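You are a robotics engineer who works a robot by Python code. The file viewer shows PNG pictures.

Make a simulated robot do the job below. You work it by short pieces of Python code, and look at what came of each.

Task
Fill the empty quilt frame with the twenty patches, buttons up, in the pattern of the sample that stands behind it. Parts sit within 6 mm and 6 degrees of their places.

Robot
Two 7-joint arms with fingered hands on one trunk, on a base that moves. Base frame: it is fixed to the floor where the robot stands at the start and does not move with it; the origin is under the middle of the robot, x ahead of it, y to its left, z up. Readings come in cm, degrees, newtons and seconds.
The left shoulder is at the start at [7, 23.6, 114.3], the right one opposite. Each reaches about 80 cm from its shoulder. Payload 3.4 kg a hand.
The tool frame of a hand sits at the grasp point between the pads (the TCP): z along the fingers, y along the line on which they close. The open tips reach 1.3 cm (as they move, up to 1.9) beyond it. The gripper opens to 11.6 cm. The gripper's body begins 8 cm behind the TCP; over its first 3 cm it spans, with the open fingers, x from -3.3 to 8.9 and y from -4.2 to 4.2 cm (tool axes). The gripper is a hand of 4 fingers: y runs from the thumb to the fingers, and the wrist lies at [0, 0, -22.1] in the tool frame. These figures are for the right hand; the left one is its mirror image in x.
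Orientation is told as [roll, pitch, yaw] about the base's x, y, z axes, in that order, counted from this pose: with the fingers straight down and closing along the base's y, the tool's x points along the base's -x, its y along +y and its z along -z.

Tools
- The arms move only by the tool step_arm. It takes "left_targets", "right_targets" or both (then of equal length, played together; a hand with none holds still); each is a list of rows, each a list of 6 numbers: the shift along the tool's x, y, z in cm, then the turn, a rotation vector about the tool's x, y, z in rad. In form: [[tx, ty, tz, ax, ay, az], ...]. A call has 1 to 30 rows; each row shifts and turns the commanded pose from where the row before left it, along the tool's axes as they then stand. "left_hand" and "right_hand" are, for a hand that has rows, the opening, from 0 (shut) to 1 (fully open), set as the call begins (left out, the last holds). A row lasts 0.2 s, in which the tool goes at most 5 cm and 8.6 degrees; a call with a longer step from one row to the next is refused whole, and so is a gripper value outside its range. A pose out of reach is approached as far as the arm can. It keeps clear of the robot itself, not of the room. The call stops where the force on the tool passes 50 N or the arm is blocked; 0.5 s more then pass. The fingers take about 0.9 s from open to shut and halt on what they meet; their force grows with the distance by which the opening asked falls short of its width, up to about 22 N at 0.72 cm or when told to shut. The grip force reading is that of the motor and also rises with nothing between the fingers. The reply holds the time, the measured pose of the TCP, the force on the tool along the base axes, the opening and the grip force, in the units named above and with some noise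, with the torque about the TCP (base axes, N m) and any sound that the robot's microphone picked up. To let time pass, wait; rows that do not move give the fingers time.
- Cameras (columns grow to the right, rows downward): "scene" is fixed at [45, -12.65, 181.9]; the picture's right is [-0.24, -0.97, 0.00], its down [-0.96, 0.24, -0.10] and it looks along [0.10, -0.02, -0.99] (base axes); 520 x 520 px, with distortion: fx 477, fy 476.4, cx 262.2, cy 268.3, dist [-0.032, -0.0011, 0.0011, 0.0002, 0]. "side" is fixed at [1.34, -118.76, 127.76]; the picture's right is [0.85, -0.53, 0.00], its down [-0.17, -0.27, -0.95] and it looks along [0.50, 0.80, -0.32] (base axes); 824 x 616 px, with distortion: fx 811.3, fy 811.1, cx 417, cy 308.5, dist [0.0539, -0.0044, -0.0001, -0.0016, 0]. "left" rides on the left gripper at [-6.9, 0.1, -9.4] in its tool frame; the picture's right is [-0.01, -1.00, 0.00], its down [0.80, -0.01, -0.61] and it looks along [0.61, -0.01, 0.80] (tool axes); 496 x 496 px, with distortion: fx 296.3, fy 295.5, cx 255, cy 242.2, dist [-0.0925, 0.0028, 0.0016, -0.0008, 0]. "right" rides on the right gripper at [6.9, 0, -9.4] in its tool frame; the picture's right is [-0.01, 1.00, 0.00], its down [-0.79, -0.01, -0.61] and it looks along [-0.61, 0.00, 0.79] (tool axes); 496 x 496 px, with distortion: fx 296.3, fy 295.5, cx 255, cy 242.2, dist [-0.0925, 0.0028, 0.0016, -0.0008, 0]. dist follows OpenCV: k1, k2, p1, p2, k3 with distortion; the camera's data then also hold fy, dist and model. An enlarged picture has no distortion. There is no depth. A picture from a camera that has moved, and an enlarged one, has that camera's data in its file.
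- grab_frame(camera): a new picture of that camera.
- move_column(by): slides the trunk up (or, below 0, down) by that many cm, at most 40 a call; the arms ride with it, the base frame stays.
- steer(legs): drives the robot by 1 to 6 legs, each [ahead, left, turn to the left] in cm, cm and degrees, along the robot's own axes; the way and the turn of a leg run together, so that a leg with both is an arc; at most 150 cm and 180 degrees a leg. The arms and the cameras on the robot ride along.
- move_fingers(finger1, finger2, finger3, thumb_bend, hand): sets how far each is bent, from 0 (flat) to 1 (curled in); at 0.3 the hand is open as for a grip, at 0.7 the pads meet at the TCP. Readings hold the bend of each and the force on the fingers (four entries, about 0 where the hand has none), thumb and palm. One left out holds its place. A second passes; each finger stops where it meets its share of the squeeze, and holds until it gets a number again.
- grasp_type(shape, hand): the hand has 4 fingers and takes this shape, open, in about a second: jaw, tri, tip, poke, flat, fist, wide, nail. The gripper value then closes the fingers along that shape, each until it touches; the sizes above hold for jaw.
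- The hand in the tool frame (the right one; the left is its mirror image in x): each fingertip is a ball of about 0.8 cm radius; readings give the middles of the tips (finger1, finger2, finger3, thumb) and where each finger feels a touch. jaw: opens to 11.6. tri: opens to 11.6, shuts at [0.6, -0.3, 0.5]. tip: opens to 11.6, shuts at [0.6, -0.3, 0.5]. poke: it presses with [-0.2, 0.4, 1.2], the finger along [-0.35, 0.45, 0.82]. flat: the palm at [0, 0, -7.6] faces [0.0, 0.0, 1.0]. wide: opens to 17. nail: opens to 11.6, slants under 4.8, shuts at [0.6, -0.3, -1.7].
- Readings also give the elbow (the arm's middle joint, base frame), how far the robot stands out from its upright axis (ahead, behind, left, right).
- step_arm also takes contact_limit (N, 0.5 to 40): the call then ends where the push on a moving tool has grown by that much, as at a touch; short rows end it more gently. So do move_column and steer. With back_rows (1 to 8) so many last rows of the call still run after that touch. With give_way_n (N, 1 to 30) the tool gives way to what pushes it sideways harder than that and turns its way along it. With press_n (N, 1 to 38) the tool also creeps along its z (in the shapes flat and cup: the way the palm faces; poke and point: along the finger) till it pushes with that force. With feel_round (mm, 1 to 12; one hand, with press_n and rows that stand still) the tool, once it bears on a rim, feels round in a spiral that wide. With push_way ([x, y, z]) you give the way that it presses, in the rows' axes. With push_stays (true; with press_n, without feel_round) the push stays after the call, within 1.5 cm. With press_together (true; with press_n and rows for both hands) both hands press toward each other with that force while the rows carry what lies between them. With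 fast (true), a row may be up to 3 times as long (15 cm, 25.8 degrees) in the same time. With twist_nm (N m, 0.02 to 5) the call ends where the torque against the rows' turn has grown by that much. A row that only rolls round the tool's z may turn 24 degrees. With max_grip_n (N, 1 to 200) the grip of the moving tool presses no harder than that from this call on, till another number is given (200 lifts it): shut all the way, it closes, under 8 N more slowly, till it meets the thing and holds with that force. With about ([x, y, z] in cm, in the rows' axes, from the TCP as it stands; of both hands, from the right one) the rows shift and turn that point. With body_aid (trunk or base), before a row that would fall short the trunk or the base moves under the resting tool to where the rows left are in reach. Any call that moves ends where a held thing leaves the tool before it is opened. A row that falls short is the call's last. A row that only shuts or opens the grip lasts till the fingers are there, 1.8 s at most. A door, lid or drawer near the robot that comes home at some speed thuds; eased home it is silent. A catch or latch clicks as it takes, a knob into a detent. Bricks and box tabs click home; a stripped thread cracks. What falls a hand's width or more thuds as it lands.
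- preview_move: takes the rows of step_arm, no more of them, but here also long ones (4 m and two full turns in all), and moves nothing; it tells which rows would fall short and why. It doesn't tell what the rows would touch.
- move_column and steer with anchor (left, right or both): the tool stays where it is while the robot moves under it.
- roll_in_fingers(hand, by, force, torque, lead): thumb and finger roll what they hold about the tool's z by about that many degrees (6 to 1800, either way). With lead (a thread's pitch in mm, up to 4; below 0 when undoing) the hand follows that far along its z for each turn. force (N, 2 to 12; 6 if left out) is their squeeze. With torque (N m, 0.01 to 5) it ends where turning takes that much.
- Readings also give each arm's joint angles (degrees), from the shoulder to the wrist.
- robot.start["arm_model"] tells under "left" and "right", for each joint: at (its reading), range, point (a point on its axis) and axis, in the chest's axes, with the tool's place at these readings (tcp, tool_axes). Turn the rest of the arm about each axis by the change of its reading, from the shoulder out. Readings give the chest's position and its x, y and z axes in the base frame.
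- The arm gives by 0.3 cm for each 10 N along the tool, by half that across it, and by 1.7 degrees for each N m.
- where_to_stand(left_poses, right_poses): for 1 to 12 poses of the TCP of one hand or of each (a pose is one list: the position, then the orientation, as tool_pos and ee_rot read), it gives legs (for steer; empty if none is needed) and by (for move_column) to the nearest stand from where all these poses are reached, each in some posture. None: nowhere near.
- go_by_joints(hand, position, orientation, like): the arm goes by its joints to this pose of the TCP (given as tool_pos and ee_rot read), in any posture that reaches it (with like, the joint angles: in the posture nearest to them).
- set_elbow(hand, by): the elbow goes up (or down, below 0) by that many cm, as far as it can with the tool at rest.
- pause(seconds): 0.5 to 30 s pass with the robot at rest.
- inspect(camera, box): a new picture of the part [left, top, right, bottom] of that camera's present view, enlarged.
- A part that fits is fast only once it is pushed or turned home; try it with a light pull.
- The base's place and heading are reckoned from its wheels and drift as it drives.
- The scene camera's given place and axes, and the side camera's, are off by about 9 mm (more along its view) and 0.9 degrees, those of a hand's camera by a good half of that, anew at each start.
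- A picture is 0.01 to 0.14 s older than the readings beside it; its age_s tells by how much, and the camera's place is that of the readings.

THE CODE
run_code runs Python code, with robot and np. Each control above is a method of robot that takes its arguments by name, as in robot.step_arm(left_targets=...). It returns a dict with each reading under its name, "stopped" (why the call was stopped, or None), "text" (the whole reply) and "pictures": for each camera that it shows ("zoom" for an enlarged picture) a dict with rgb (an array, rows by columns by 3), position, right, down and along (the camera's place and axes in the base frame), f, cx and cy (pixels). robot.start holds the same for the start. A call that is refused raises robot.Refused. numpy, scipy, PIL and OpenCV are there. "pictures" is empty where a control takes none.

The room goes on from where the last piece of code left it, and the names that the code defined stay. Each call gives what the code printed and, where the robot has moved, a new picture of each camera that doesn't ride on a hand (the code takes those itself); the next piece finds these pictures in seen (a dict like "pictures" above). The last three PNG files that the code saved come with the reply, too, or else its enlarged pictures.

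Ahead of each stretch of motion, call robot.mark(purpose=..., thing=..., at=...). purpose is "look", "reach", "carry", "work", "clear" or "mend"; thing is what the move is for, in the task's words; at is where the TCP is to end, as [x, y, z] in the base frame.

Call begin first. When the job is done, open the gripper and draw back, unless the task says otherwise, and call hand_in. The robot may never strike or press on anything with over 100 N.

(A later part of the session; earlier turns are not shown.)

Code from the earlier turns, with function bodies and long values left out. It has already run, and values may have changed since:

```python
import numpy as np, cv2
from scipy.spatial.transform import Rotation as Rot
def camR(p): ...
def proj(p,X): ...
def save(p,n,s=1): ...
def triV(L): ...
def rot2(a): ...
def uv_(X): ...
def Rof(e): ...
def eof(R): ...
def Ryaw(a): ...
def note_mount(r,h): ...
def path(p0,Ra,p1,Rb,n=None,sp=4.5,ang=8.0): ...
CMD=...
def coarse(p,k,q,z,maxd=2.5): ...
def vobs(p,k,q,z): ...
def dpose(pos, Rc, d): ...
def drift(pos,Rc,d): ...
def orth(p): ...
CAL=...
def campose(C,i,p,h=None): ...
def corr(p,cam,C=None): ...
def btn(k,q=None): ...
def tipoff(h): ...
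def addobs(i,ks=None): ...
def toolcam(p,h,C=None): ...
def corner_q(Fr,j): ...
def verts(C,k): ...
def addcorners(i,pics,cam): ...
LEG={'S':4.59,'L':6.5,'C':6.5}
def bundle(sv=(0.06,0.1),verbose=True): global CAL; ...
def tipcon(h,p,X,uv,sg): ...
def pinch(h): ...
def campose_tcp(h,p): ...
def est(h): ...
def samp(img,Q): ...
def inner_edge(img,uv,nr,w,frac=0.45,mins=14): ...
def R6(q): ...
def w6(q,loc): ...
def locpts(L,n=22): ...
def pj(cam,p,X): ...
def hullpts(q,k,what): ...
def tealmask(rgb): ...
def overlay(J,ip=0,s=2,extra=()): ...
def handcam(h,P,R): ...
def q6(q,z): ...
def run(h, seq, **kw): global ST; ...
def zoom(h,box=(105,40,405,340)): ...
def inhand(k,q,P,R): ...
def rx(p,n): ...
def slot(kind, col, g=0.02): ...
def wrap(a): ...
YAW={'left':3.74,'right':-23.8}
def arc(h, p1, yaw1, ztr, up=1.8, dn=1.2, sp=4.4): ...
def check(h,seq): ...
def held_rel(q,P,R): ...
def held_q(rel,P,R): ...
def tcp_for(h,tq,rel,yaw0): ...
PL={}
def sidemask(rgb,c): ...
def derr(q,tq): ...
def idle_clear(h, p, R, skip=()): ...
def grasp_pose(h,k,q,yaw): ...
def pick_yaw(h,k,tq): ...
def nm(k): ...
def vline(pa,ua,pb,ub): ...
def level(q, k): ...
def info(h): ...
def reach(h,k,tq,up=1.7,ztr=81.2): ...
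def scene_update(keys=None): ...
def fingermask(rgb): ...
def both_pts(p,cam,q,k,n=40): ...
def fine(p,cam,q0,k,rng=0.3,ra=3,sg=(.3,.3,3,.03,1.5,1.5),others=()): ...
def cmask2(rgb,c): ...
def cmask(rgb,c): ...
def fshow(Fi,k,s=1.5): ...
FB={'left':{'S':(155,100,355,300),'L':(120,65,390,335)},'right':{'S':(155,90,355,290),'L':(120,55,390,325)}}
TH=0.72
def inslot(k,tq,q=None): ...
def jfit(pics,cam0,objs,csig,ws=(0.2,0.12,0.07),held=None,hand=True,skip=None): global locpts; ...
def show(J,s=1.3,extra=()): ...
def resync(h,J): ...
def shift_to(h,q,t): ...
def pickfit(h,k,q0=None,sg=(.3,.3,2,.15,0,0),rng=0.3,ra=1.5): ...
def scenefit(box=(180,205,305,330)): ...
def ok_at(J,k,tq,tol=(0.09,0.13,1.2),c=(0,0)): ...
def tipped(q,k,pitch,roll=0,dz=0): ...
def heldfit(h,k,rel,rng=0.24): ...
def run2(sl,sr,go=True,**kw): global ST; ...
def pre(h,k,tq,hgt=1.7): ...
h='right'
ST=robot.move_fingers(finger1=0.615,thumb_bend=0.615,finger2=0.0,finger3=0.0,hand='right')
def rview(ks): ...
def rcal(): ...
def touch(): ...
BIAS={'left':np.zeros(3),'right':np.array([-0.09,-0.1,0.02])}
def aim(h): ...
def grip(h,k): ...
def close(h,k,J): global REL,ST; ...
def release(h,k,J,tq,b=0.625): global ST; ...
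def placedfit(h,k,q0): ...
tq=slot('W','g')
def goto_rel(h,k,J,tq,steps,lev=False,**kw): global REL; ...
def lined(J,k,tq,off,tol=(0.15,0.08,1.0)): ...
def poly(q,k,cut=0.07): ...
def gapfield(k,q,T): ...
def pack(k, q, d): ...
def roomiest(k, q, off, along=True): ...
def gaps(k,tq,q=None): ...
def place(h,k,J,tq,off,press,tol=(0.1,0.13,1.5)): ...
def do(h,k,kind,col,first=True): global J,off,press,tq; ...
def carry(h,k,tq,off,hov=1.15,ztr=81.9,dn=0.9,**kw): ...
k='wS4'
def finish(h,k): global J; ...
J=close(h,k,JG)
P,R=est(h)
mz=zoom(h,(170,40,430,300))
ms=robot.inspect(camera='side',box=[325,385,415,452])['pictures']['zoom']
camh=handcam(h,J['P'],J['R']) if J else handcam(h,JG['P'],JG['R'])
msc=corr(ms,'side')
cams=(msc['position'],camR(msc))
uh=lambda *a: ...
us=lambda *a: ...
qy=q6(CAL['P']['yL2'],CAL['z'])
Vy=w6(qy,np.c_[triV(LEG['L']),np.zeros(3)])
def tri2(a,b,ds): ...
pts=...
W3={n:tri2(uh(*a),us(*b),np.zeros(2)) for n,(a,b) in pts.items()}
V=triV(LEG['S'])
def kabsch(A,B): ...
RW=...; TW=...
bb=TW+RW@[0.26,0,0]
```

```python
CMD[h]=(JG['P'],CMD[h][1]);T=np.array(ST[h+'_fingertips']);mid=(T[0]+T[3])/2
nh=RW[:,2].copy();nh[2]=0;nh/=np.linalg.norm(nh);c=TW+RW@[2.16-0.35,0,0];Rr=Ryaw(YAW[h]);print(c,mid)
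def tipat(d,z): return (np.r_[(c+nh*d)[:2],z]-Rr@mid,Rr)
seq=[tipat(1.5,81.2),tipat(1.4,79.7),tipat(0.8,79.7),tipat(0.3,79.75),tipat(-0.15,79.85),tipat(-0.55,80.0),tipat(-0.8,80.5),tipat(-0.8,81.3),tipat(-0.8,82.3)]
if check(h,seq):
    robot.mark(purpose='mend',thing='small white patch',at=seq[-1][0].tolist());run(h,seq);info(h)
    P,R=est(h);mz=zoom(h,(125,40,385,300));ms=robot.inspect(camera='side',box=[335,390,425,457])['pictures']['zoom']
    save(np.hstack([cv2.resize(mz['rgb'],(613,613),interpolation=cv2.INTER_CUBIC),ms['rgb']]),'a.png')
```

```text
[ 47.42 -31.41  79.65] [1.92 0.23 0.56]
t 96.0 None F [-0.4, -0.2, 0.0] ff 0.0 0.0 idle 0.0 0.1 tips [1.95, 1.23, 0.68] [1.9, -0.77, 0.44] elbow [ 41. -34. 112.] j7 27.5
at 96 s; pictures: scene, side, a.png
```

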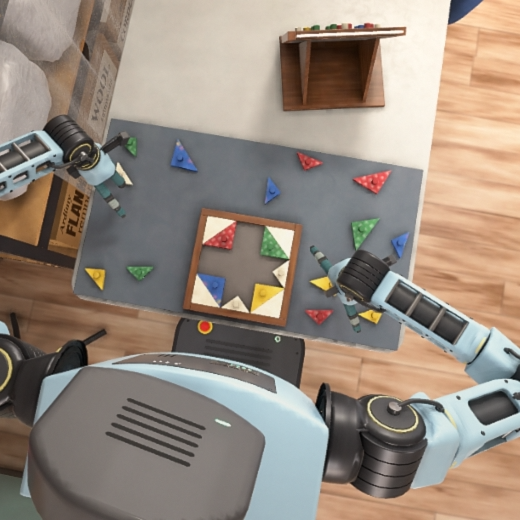

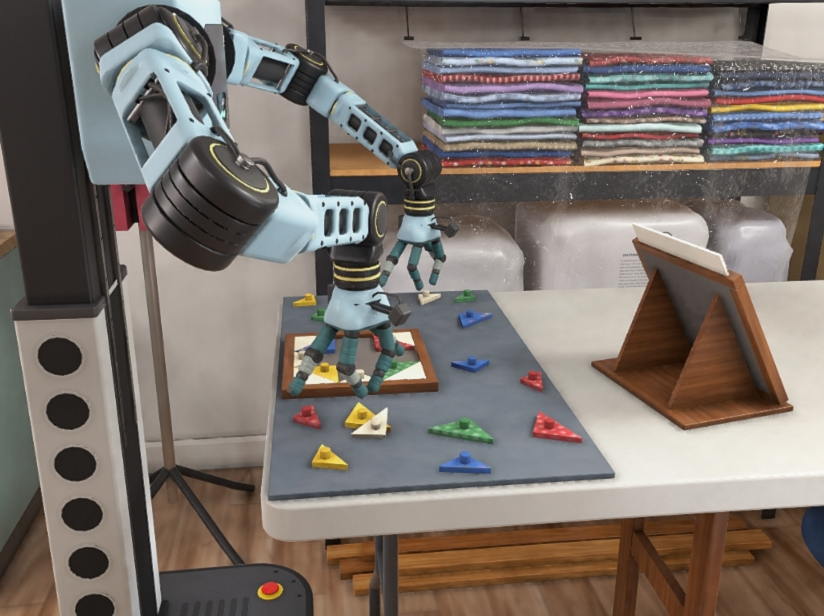

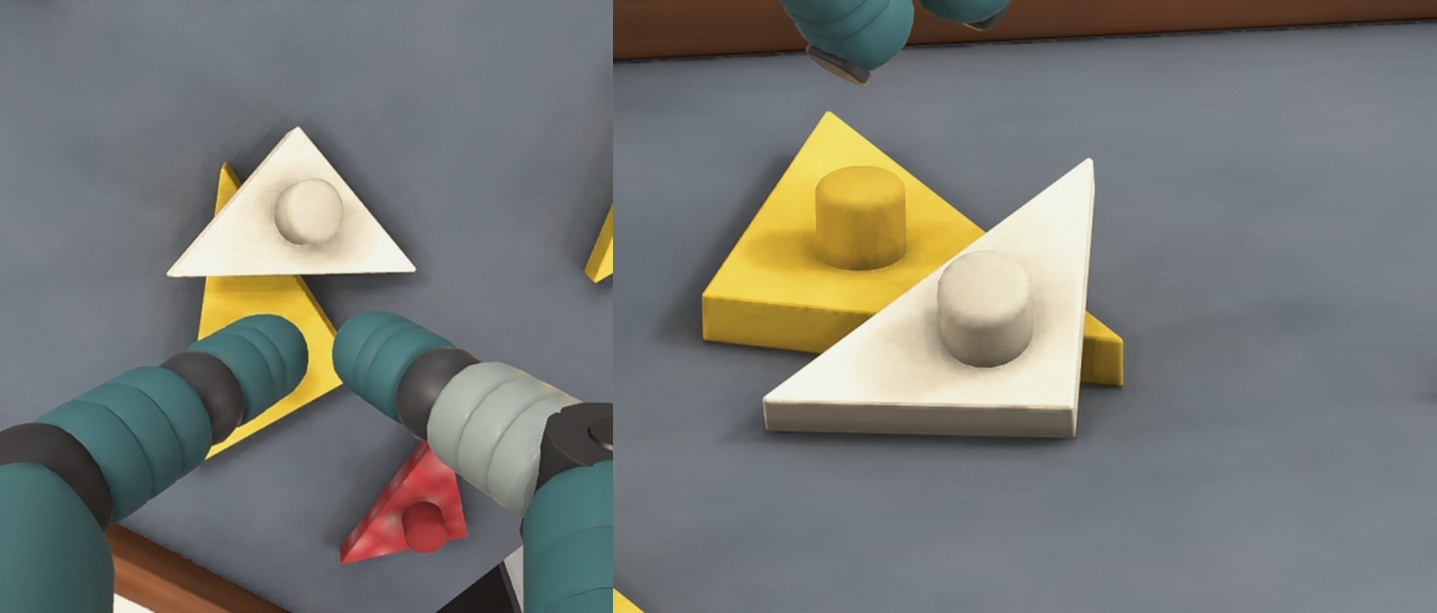

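```python
TILT=3.5
def Ryaw(a): return Rof([0,0,a])@Rot.from_euler('x',-TILT,degrees=True).as_matrix()
GZ=1.5;CL=(0.69,0.69);BIAS['right']=np.array([-0.03,-0.07,0.0])
camh=handcam(h,P,R);msc=corr(ms,'side');cams=(msc['position'],camR(msc))
W3=np.array([tri2(uh(*a),us(*b),np.zeros(2)) for a,b in[((298,126),(1074,409)),((167,275),(1090,157)),((416,270),(763,400))]])
V=triV(LEG['S']);V[1:,1]*=0.98;RW,TW,e=kabsch(np.c_[V,np.zeros(3)],W3)
if RW[2,2]<0: RW,TW,e=kabsch(np.c_[V[[0,2,1]],np.zeros(3)],W3)
ee=Rot.from_matrix(RW).as_euler('zxy',degrees=True);qw=np.array([TW[0],TW[1],ee[0],TW[2],ee[1],ee[2]]);print(qw,e,uv_(RW[:,2]))
Fi=fine(mz,camh,qw,k,rng=0.2,sg=(.3,.3,3,.1,2,2));print(Fi['q'],Fi['n'],Fi['r'],Fi['score']);qw=Fi['q']
def tilted_grasp(h,k,q):
    a=q[2];Rt=R6(q)@R6(np.r_[0,0,a,0,0,0]).T@Ryaw(a+180);pn=aim(h);pn[1]=BIAS[h][1];return w6(q,np.array([[0.0572*LEG[k[1]],0,0]]))[0]-Rt@pn,Rt
pg,Rg=tilted_grasp(h,k,qw);print(pg,eof(Rg),idle_clear(h,pg,Rg,[k]),[uv_(pg+Rg@[-1.94,y,-1.2]) for y in(9.2,-9.2)])
CMD[h]=(P,CMD[h][1]);seq=path(*CMD[h],pg+R6(qw)[:,2]*1.8,Rg,ang=7);print(len(seq),check(h,seq+[(pg,Rg)]))
```

```text
[ 48.07 -33.   -81.59  77.29  21.86 -15.2 ] 0.04185234367996181 [-0.07 -0.44  0.9 ]
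[ 48.09 -33.01 -81.49  77.43  20.95 -14.57] [40, 40, 40, 0, 0, 0] 0.09 0.93
[ 47.38 -32.06  79.29] [-14.86 -17.76 104.11] 2.94 [array([ 47.69, -14.06,  78.74]), array([62.6 , -4.25, 83.23])]
4 True
at 96 s; pictures: scene, side
```

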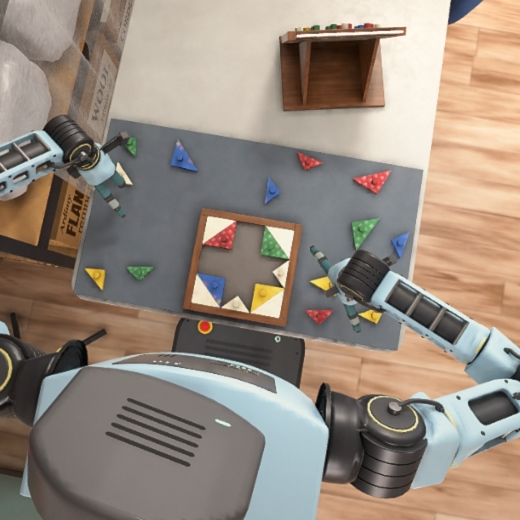

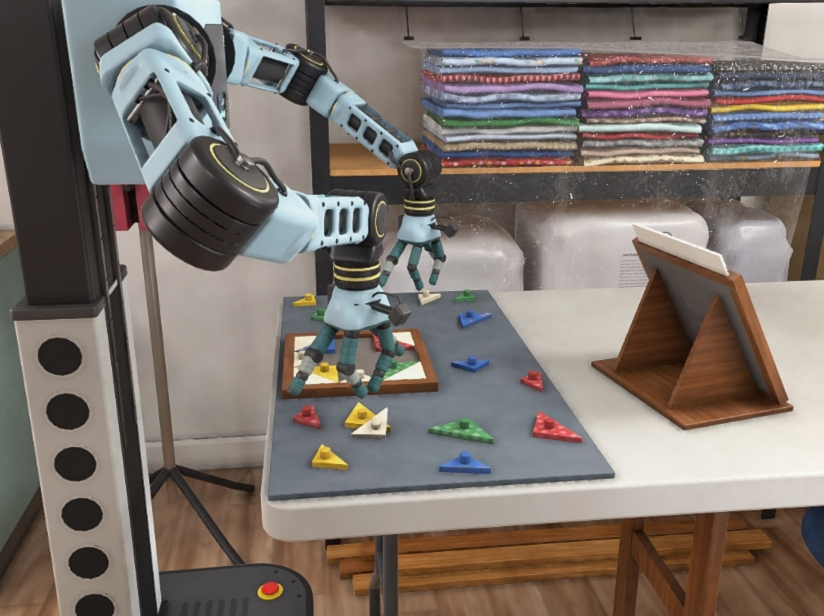

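```python
robot.mark(purpose='mend',thing='small white patch',at=pg.tolist())
ST=robot.move_fingers(finger1=0.63,thumb_bend=0.63,hand=h);run(h,seq);info(h)
def tfit(q,rng):
    P,R=est(h);Fi=fine(zoom(h,(140,60,370,290)),handcam(h,P,R),q,k,rng=rng,sg=(.3,.3,2,.12,.7,.7));print(Fi['q'],Fi['n'],Fi['r'],Fi['score'],inhand(k,Fi['q'],P,R));return P,R,Fi
P,R,Fi=tfit(qw,0.35);qw=Fi['q'];pn=aim(h);pg=w6(qw,np.array([[0.0572*LEG['S'],0,0]]))[0]-R@pn;nn=R6(qw)[:,2]
if Fi['score']>0.6:
    CMD[h]=(P,CMD[h][1]);run(h,[(pg+nn*0.7,Rg),(pg,Rg)],max_grip_n=6);info(h);P,R,Fi=tfit(qw,0.24);print('aim',pn)
save(fshow(Fi,k,1.2),'a.png')
```

```text
t 98.8 None F [-0.2, 0.0, -0.4] ff 0.1 0.1 idle 0.1 0.0 tips [1.89, 1.93, 0.46] [1.94, -1.84, 0.47] elbow [ 37. -37. 118.] j7 0.4
[ 48.05 -32.91 -81.32  77.28  21.01 -14.79] [27, 13, 30, 31, 0, 0] 0.14 0.81 [ 1.89 -0.05  3.49  3.79 -0.05  0.55]
t 99.5 None F [-0.2, -0.1, -0.2] ff 0.0 0.0 idle 0.0 0.0 tips [1.89, 1.93, 0.46] [1.94, -1.84, 0.47] elbow [ 37. -37. 116.] j7 1.5
[ 48.11 -32.74 -83.    77.2   19.91 -15.42] [14, 14, 0, 22, 0, 23] 0.75 0.61 [ 1.78 -0.04  1.77  4.31 -1.17 -1.1 ]
aim [ 1.87 -0.04  1.5 ]
at 100 s; pictures: scene, side, a.png
```

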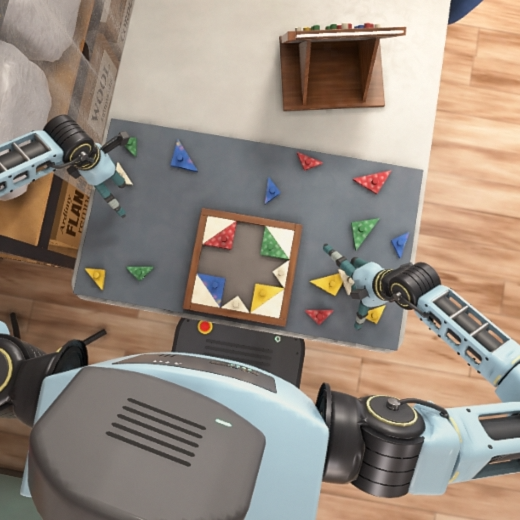

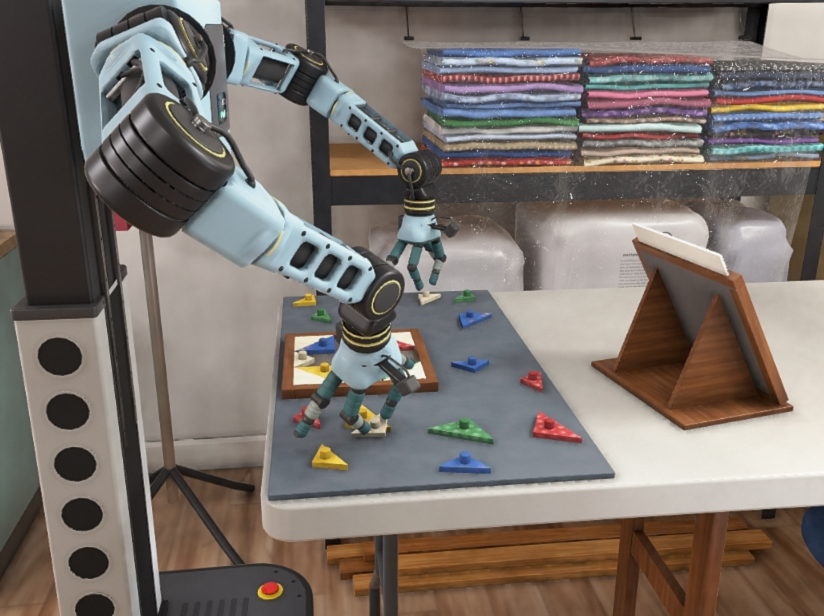

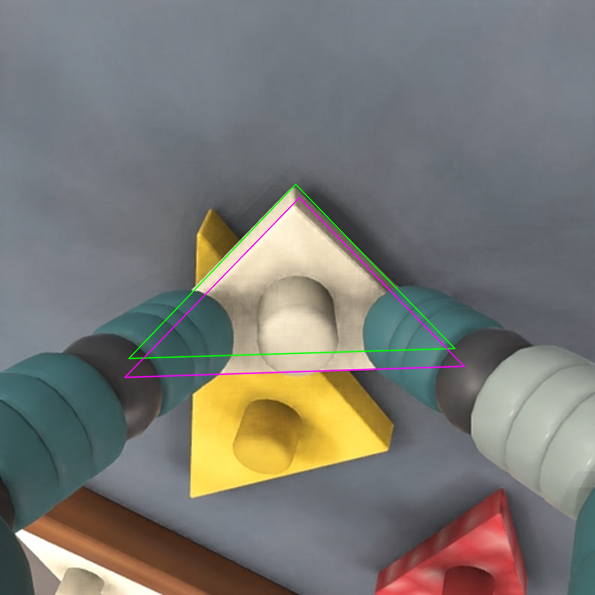

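```python
def multi(p,cam,q0,k,dzs=(-.15,0,.15),**kw):
    alt=[]
    for dz in dzs:
        q=q0.copy();d=q0[[0,1,3]]-cam[0];q[[0,1,3]]+=d/abs(d[2])*dz;alt.append(fine(p,cam,q,k,**kw))
    return max(alt,key=lambda f:f['score']-0.3*f['r'])
Fi=multi(Fi['p'],Fi['cam'],qw,k,dzs=(-.3,-.15,0,.15),rng=0.24,sg=(.3,.3,2,.1,.5,.5));ih=inhand(k,Fi['q'],P,R);print(Fi['n'],Fi['r'],Fi['score'],ih,Fi['sd'])
save(fshow(Fi,k,1.2),'a.png')
```

```text
[19, 12, 1, 2, 0, 23] 0.4 0.52 [ 2.05 -0.19  1.31  3.75 -0.25 -0.83] [0.01 0.03 0.46 0.04 0.48 0.47]
at 100 s; pictures: a.png
```

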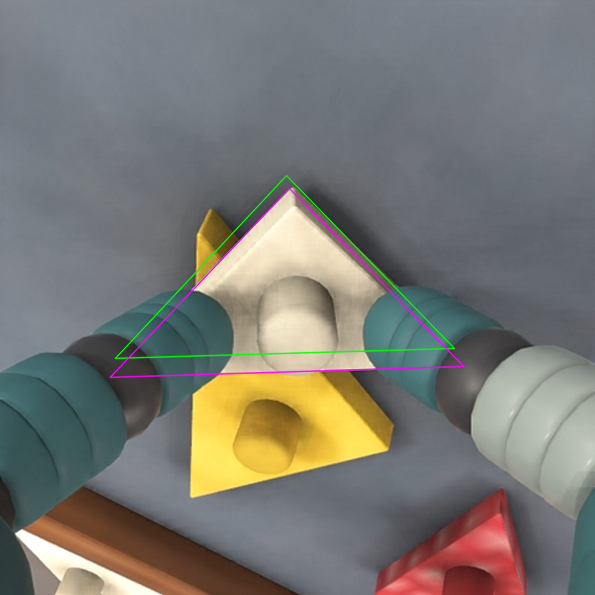

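```python
alt=[fine(Fi['p'],Fi['cam'],tipped(qw,k,pt,ro,dz),k,rng=0.36,sg=(.3,.3,3,.15,4,4)) for pt in(-8,-14) for ro in(0,-6,6) for dz in(0,-.25)]
for f in alt: print(f['r'],f['score'],inhand(k,f['q'],P,R))
Fi=max(alt,key=lambda f:f['score']-0.3*f['r'])
ms=robot.inspect(camera='side',box=[335,390,425,457])['pictures']['zoom'];msc=corr(ms,'side');im=ms['rgb'].copy()
for q,c in((qw,(0,255,0)),(Fi['q'],(255,0,255))): cv2.polylines(im,[np.round(proj(msc,w6(q,np.c_[triV(LEG['S']),np.zeros(3)]))*16).astype(np.int32)],True,c,1,cv2.LINE_AA,4)
save(np.hstack([fshow(Fi,k,613/496)[:613],im]),'a.png')
```

```text
0.11 0.68 [ 1.8  -0.09  1.57  1.56 -7.15  0.01]
0.33 0.51 [  1.82  -0.27   2.12   4.18 -10.16  -0.87]
0.13 0.66 [ 1.8  -0.08  1.58  1.3  -7.11  0.1 ]
0.4 0.49 [ 1.93  0.09  1.71 -2.42 -9.8   0.87]
0.24 0.62 [ 1.81 -0.07  1.48  4.36 -9.71 -1.21]
0.21 0.48 [ 1.9  -0.24  1.99  8.8  -7.3  -1.7 ]
0.36 0.51 [  1.87  -0.28   1.96   5.05 -10.44  -0.96]
0.6 0.42 [  1.89   0.1    1.8    2.94 -12.88  -0.06]
0.36 0.48 [  1.96   0.09   1.6   -2.72 -10.23   0.9 ]
0.48 0.42 [  1.8    0.1    2.22  -2.97 -11.68   1.08]
0.52 0.55 [  1.91  -0.29   1.85   6.3  -10.86  -1.28]
0.36 0.44 [  1.85  -0.28   2.02   5.32 -10.38  -1.03]
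at 100 s; pictures: a.png
```

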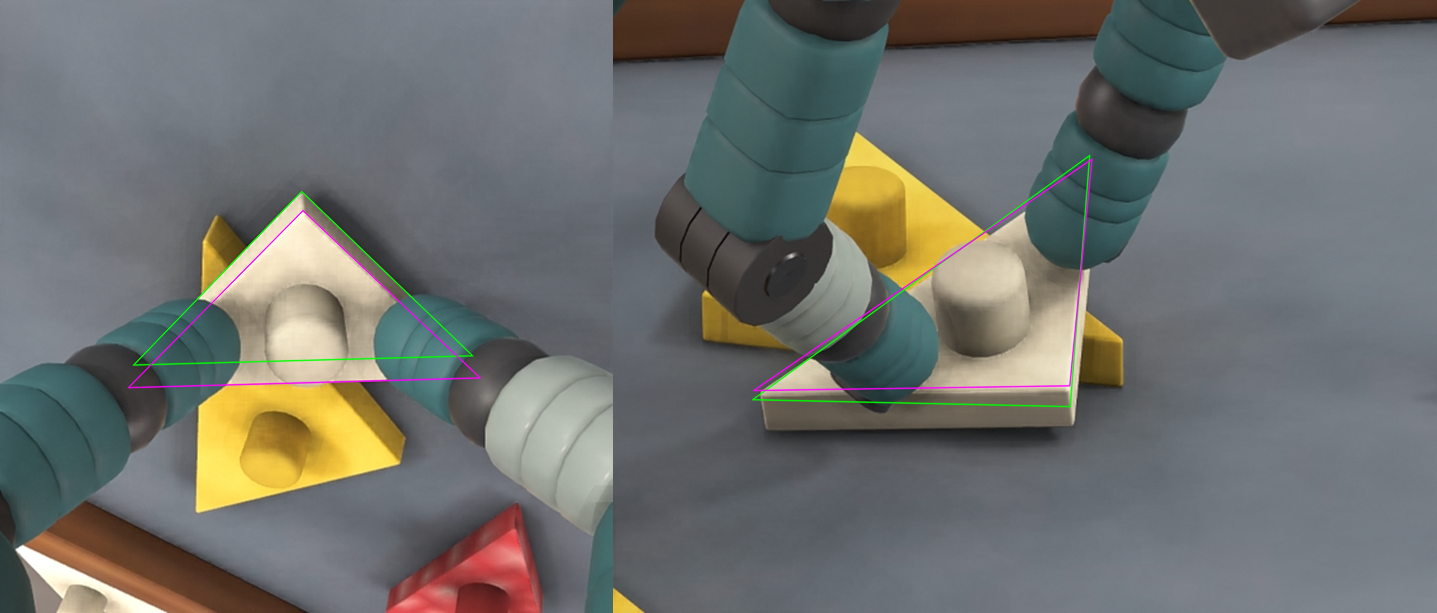

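```python
TILT=2.0;GZ=1.53
Rg2=Rg@Rot.from_euler('x',1.5,degrees=True).as_matrix();c=CMD[h][0]+Rg@pinch(h)+nn*0.07
run(h,[(c-Rg2@pinch(h),Rg2)]);P,R=est(h);pz=zoom(h,(140,60,370,290));cam=handcam(h,P,R)
alt=[fine(pz,cam,tipped(qw,k,pt,0,dz),k,rng=0.3,sg=(.3,.3,3,.12,2,2)) for pt in(0,-4) for dz in(0,-.12,.12)];Fi=max(alt,key=lambda f:f['score']-0.3*f['r']);ih=inhand(k,Fi['q'],P,R);print(Fi['r'],Fi['score'],ih)
xb=ih[0]+np.radians(ih[4])*1.0;print('button x',xb)
if Fi['r']<0.25 and abs(xb-1.87)<0.1 and ih[2]<1.62:
    ST=robot.move_fingers(finger1=CL[0],thumb_bend=CL[1],hand=h);info(h);touch();rel=held_rel(Fi['q'],P,R);P,R=est(h)
    Fi=fine(zoom(h,FB[h]['S']),handcam(h,P,R),held_q(rel,P,R),k,rng=0.3,sg=(.3,.3,3,.05,3,3));print(Fi['r'],Fi['score'],inhand(k,Fi['q'],P,R))
save(fshow(Fi,k,1.1),'a.png')
```

```text
0.1 0.68 [ 1.75 -0.05  1.57  0.19 -6.92  0.09]
button x 1.6333491837878846
at 100 s; pictures: scene, side, a.png
```

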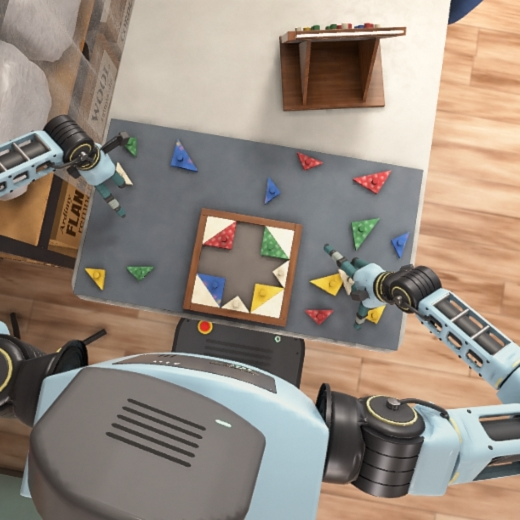

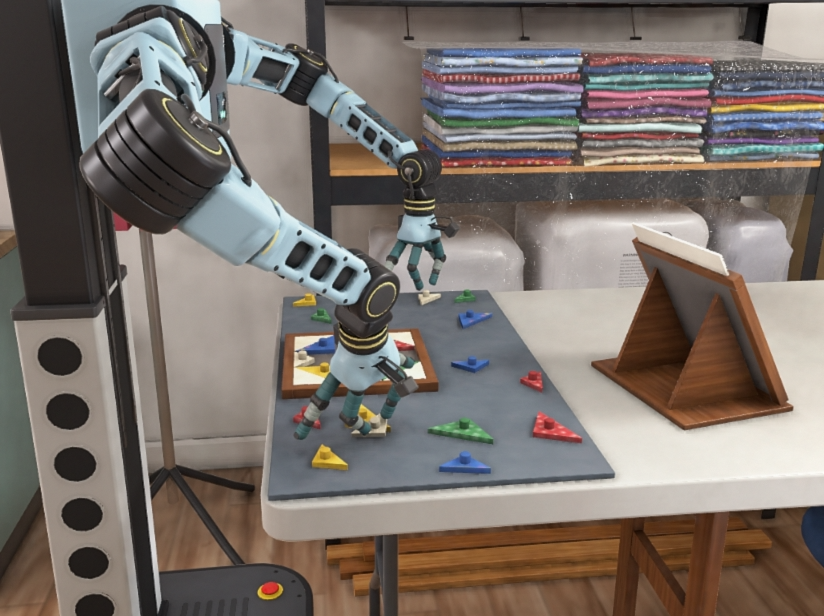

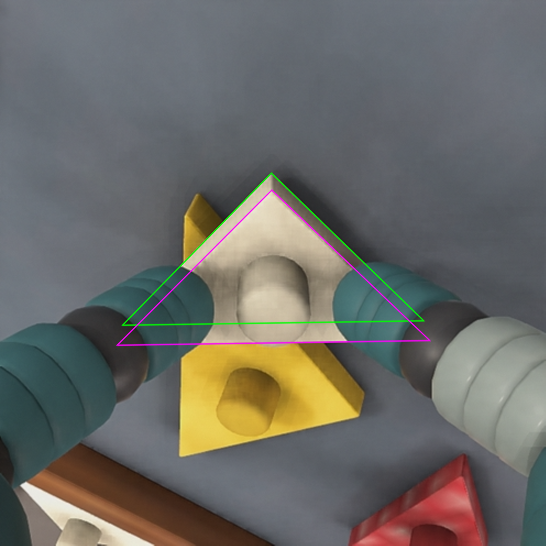

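```python
qw=Fi['q'];pg,Rg=tilted_grasp(h,k,qw);CMD[h]=(P,CMD[h][1]);dR=Rg@R.T;Rc=dR@CMD[h][1];print(pg-P,eof(Rg))
sq=path(*CMD[h],pg,Rc,n=2);run(h,sq);P,R=est(h);pz=zoom(h,FB[h]['S']);cam=handcam(h,P,R)
alt=[fine(pz,cam,tipped(qw,k,pt,0,dz),k,rng=0.3,sg=(.3,.3,3,.1,2,2)) for pt in(0,-3) for dz in(0,-.12,.12)];Fi=max(alt,key=lambda f:f['score']-0.3*f['r']);ih=inhand(k,Fi['q'],P,R);print(Fi['r'],Fi['score'],ih)
xb=ih[0]+np.radians(ih[4])*1.0;print('button x',xb)
if Fi['r']<0.25 and abs(xb-1.87)<0.11 and ih[2]<1.6:
    ST=robot.move_fingers(finger1=CL[0],thumb_bend=CL[1],hand=h);info(h);touch();rel=held_rel(Fi['q'],P,R);P,R=est(h)
    Fi=fine(zoom(h,FB[h]['S']),handcam(h,P,R),held_q(rel,P,R),k,rng=0.3,sg=(.3,.3,3,.05,3,3));print(Fi['r'],Fi['score'],inhand(k,Fi['q'],P,R))
save(fshow(Fi,k,1.1),'a.png')
```

```text
[ 0.01  0.37 -0.16] [-13.99 -10.98 102.07]
0.11 0.8 [ 1.85  0.01  1.51  0.43 -0.97  0.13]
button x 1.8294115272979636
t 102.5 None F [1.7, -0.3, 2.8] ff 4.7 4.8 idle 0.0 0.1 tips [1.88, 1.73, 0.7] [1.88, -1.05, 0.42] elbow [ 37. -37. 116.] j7 16.9
['right_touch: [[1.65, 1.5, 1.29], -, -, [1.85, -0.5, 0.66]]']
0.2 0.7 [ 1.84  0.23  1.52  1.24  0.47 -0.55]
at 102 s; pictures: scene, side, a.png
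```

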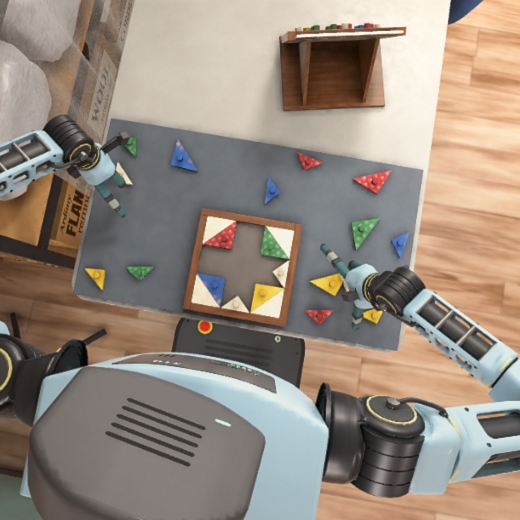

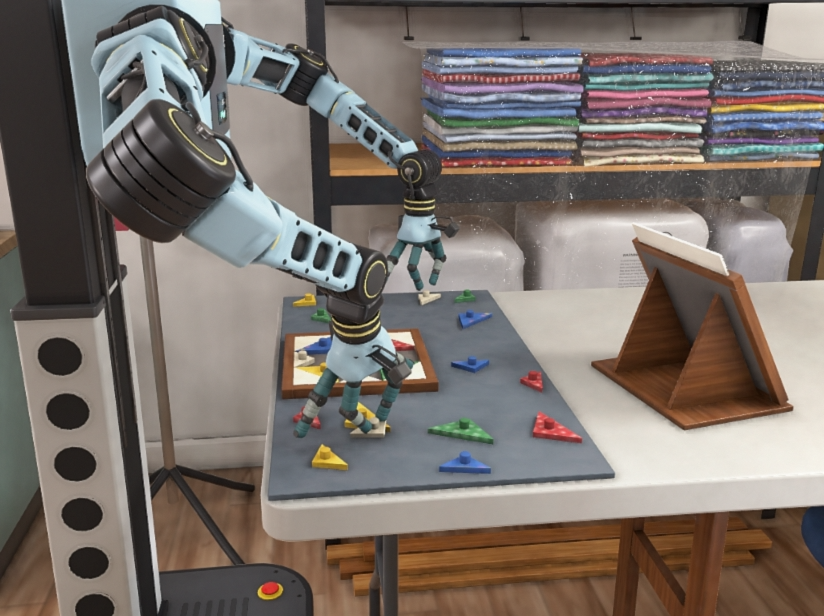

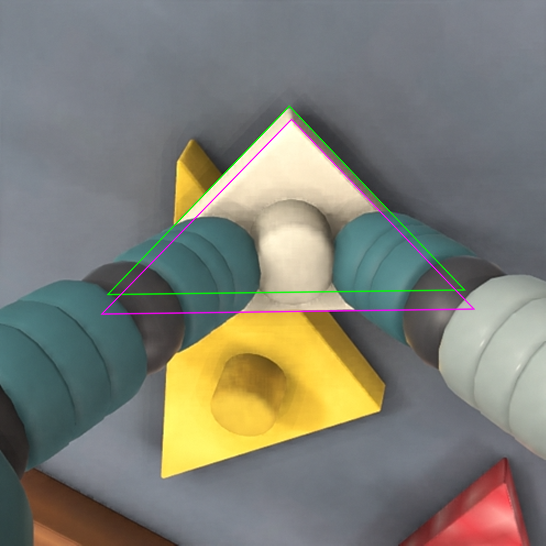

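```python
REL=held_rel(Fi['q'],P,R);YAW[h]=102.0;a=CMD[h][0]+CMD[h][1]@pinch(h);Rl_=Ryaw(YAW[h]);seq=[]
for dz,t in((0.7,0),(1.6,.3),(2.4,.65),(2.9,1)):
    Rr=CMD[h][1]@Rot.from_rotvec(Rot.from_matrix(CMD[h][1].T@Rl_).as_rotvec()*t).as_matrix();seq.append((a+[0,0,dz]-Rr@pinch(h),Rr))
robot.mark(purpose='carry',thing=nm(k),at=seq[-1][0].tolist());run(h,seq);info(h);touch()
P,R=est(h);print(eof(R),eof(Rl_));pz=zoom(h,FB[h]['S']);cam=handcam(h,P,R)
alt=[fine(pz,cam,tipped(held_q(REL,P,R),k,pt,ro),k,rng=0.3,sg=(.3,.3,3,.08,3,3)) for pt in(0,-4,4) for ro in(0,4,-4)];Fi=max(alt,key=lambda f:f['score']-0.3*f['r']);print(Fi['r'],Fi['score'],inhand(k,Fi['q'],P,R),Fi['q'])
save(fshow(Fi,k,1.1),'a.png')
```

```text
t 104.0 None F [0.0, 0.2, 0.3] ff 1.8 2.0 idle 0.1 0.1 tips [1.98, 1.87, 0.7] [1.8, -0.91, 0.51] elbow [ 41. -34. 112.] j7 26.9
['right_touch: [[1.92, 1.09, 0.6], -, -, [1.93, -0.29, 0.7]]']
[  2.06   0.13 101.61] [  2.   0. 102.]
0.14 0.71 [ 1.83  0.34  1.52  6.85 -2.91 -1.9 ] [ 47.35 -33.07 -79.95  79.96  -2.23  -5.25]
at 104 s; pictures: scene, side, a.png
```

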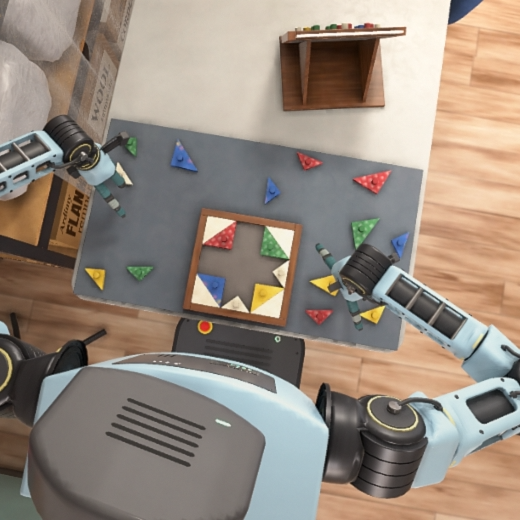

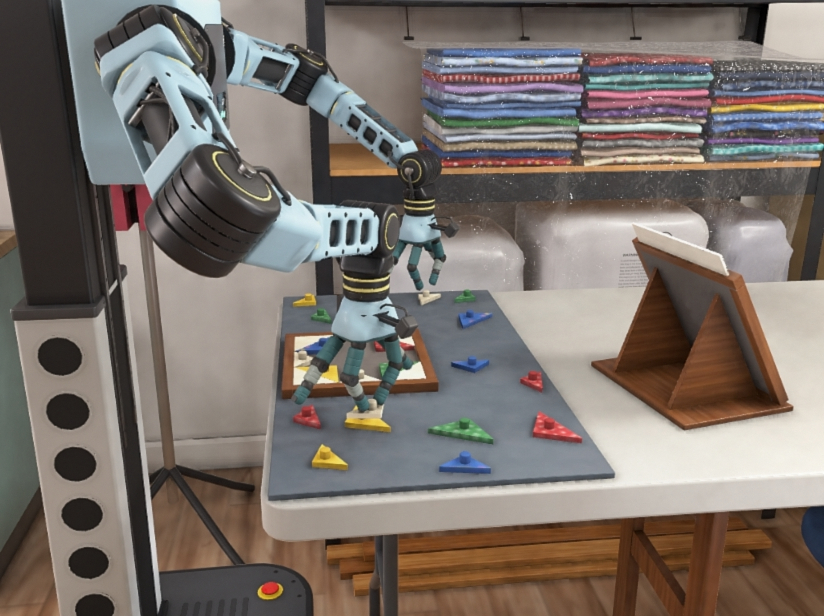

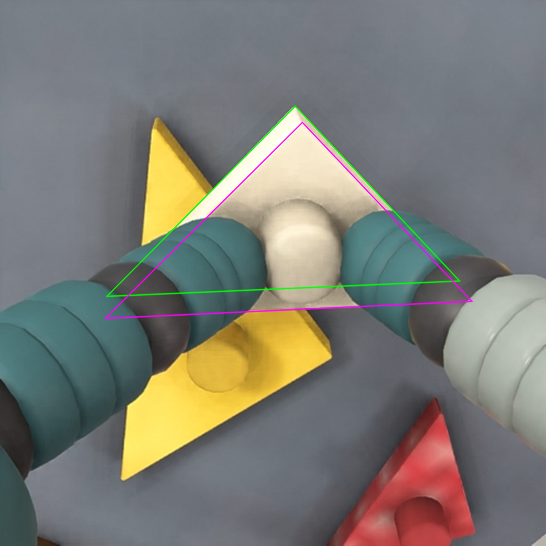

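```python
def shift_to(h,q,t):
    p0,Ra=CMD[h];Rd=R6(t)@R6(q).T;Rn=Rd@Ra;return t[[0,1,3]]+Rd@(p0-q[[0,1,3]]),Rn,wrap(eof(Rn)[2]-YAW[h])
def place(h,k,J,tq,off,press,tol=(0.1,0.13,1.5)):
    e=derr(J['Q'][k],tq)
    if J['Fi']['score']<0.5 or J['Fi']['r']>0.4: print('poor fit');return J,False
    z0=max(0.95,min(e[3],1.1));zt=0.2
    J=goto_rel(h,k,J,tq,[(*off,z0),(*off,0.75),(*off,zt),(*press,zt)],contact_limit=3.5)
    if ok_at(J,k,tq,tol): return release(h,k,J,tq),True
    return J,False
REL=held_rel(Fi['q'],P,R);CMD[h]=(P,R)
t0=tq.copy();t0[:2]+=rot2(tq[2])@np.array(off);t0[3]+=1.3;p1,y1=tcp_for(h,t0,REL,YAW[h]);seq=arc(h,p1,y1,82.0,up=0,dn=0.9,sp=4.0)
if check(h,seq):
    robot.mark(purpose='carry',thing=nm(k),at=(p1-[0,0,1.2]).tolist());run(h,seq);YAW[h]=y1;info(h)
    J=heldfit(h,k,REL);print(' cam',J['d'],'err',derr(J['Q'][k],tq));CMD[h]=(J['P'],CMD[h][1])
    if ST['stopped'] is None:
        J=goto_rel(h,k,J,tq,[(*off,0.98)])
        if lined(J,k,tq,off,(0.2,0.1,1.5)): J,ok=place(h,k,J,tq,off,press);print(ok)
    show(J,1.1)
```

```text
t 107.4 None F [0.4, -0.5, -1.3] ff 2.0 2.1 idle 0.0 0.0 tips [1.98, 1.87, 0.7] [1.74, -0.87, 0.49] elbow [ 51.  -7. 103.] j7 79.7
fine [ 1.83  0.34  1.52  8.73 -3.16 -2.59] [18, 4, 17, 23, 0, 21] 0.19 0.75
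 cam [ 0.03 -0.11 -0.    0.13 -0.16 -0.1 ] err [ 0.29  0.09 -0.39  1.48  6.68 -3.06]
None F [-0.5, 0.3, -0.8] 2.1 2.1 fine [ 1.84  0.33  1.52  9.39 -3.26 -2.95] [5, 3, 17, 24, 0, 21] 0.12 0.78
 err [ 0.42 -0.02 -0.24  0.94  0.57 -0.28] {'wC0': 0.41, 'wC1': 0.44, 'bL2': 0.16, 'rL1': 0.18, 'rail': 0.42}
None F [-1.6, -0.9, -0.4] 2.3 2.5 fine [ 1.87  0.32  1.53  7.23 -1.38 -2.86] [16, 4, 18, 25, 0, 21] 0.18 0.75
 err [ 0.05 -0.09 -0.38  0.14 -2.17  1.96] {'wC0': 0.26, 'wC1': 0.17, 'bL2': 0.09, 'rL1': 0.26, 'rail': 0.05}
t 110.6 None F [-0.9, 0.6, 4.5] ff 0.1 4.7 idle 0.0 0.0 tips [1.96, 2.46, 0.5] [1.89, -2.01, 0.52] elbow [ 51.  -7. 103.] j7 73.0
(73, 0.21) placed [ 0.14  0.17 -2.12]
True
at 111 s; pictures: scene, side, a.png
```

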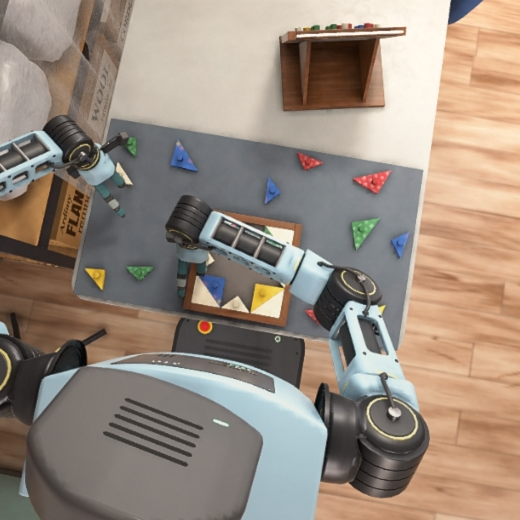

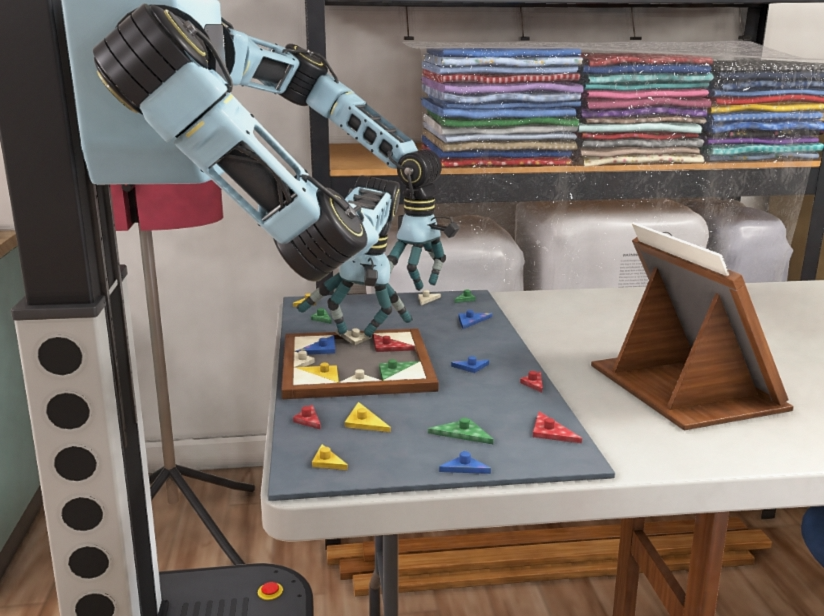

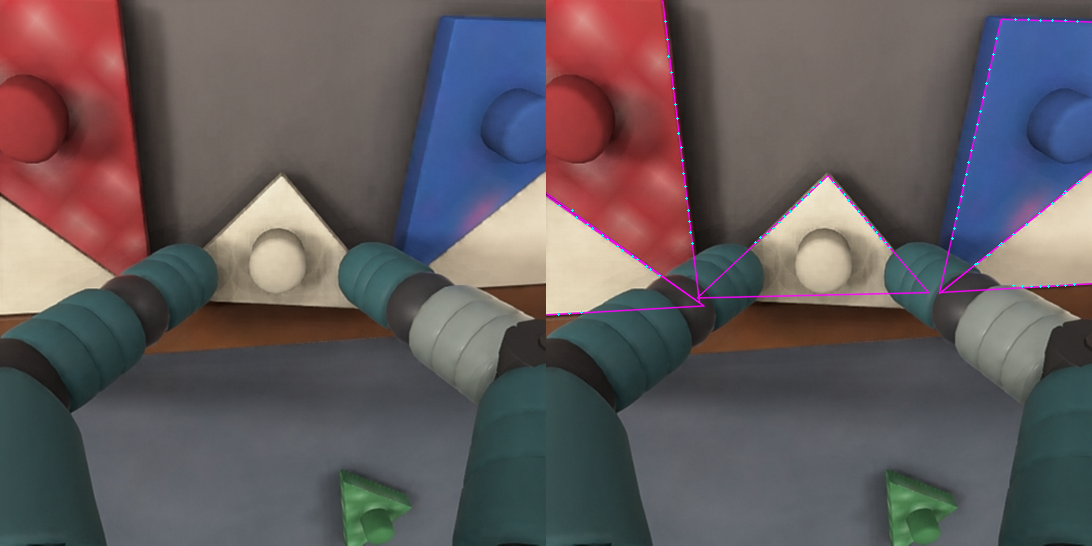

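```python
P,R=J['P'],est(h)[1];pz=zoom(h,FB[h]['S']);cam=J['cam']
alt=[fine(pz,cam,tipped(tq,k,pt,ro,dz),k,rng=0.36,sg=(.3,.3,3,.2,5,5)) for pt in(0,6) for ro in(0,8,-8,-14) for dz in(0.1,0.4)];Fi=max(alt,key=lambda f:f['score']-0.3*f['r']);print(Fi['r'],Fi['score'],derr(Fi['q'],tq));touch()
ms=robot.inspect(camera='side',box=[320,305,400,365])['pictures']['zoom']
save(np.hstack([fshow(Fi,k,613/496)[:613],ms['rgb']]),'a.png')
```

```text
0.14 0.7 [  0.02   0.05  -0.74   0.15 -10.07   9.  ]
['right_touch: [-, -, -, [1.42, -2.1, 1.41]]']
at 111 s; pictures: a.png
```

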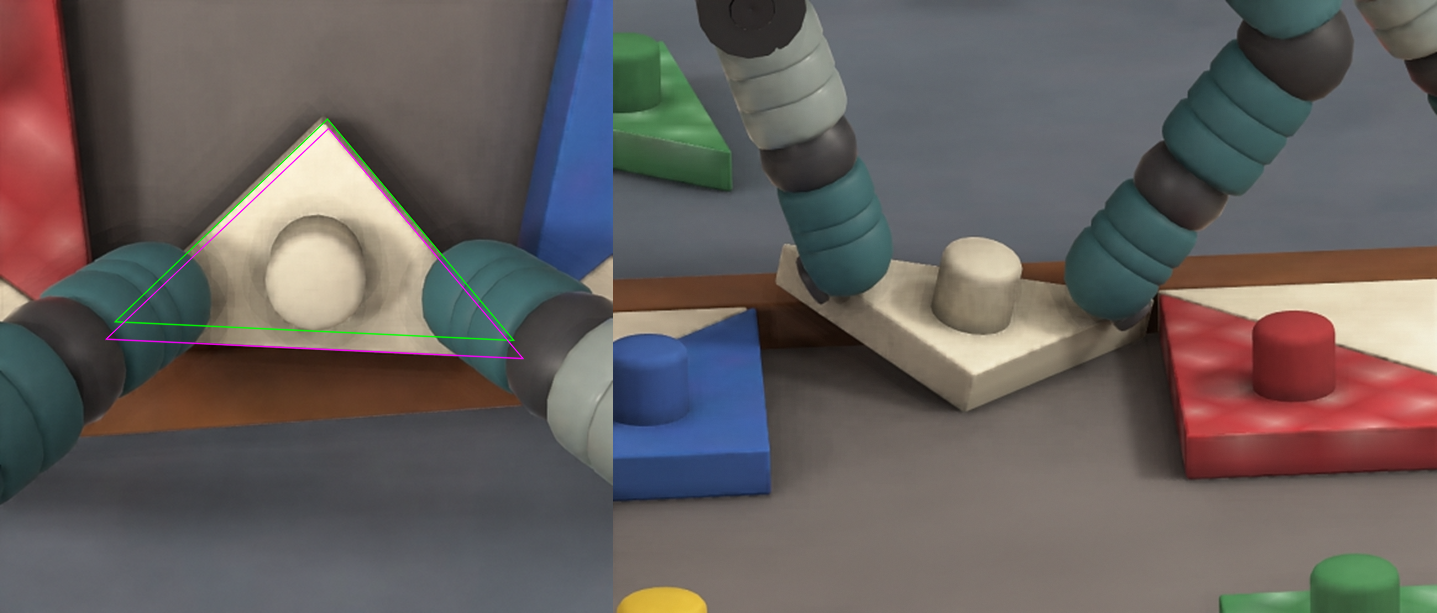

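```python
a=CMD[h][0]+CMD[h][1]@pinch(h);Rr=CMD[h][1];Rl_=Ryaw(YAW[h])
seq=[(a+[0,0,dz]-Rr@pinch(h),Rr) for dz in(0.12,0.25,0.4,0.7)]+[(a+[0,0,1.8]-Rl_@pinch(h),Rl_)]
robot.mark(purpose='clear',thing=nm(k),at=seq[-1][0].tolist());run(h,seq);info(h)
PL.pop(k);J=placedfit(h,k,tq);print(derr(J['Q'][k],tq),gaps(k,tq,J['Q'][k]));PL[k]=(J['Q'][k],[.03,.03,.3,0,0,0]);CMD[h]=(J['P'],CMD[h][1])
ms=robot.inspect(camera='side',box=[320,305,400,365])['pictures']['zoom']
save(np.hstack([overlay(J,s=1),cv2.resize(ms['rgb'],(667,496))]),'a.png')
```

```text
t 112.3 None F [0.1, -0.6, -0.1] ff 0.0 0.1 idle 0.0 0.1 tips [1.91, 2.39, 0.38] [1.84, -1.91, 0.37] elbow [ 51.  -7. 103.] j7 79.7
(120, 0.17) [-0.03 -0.1   0.4   0.    0.    0.  ] {'wC0': 0.27, 'wC1': 0.14, 'bL2': 0.07, 'rL1': 0.29, 'rail': -0.03}
at 112 s; pictures: scene, side, a.png
```

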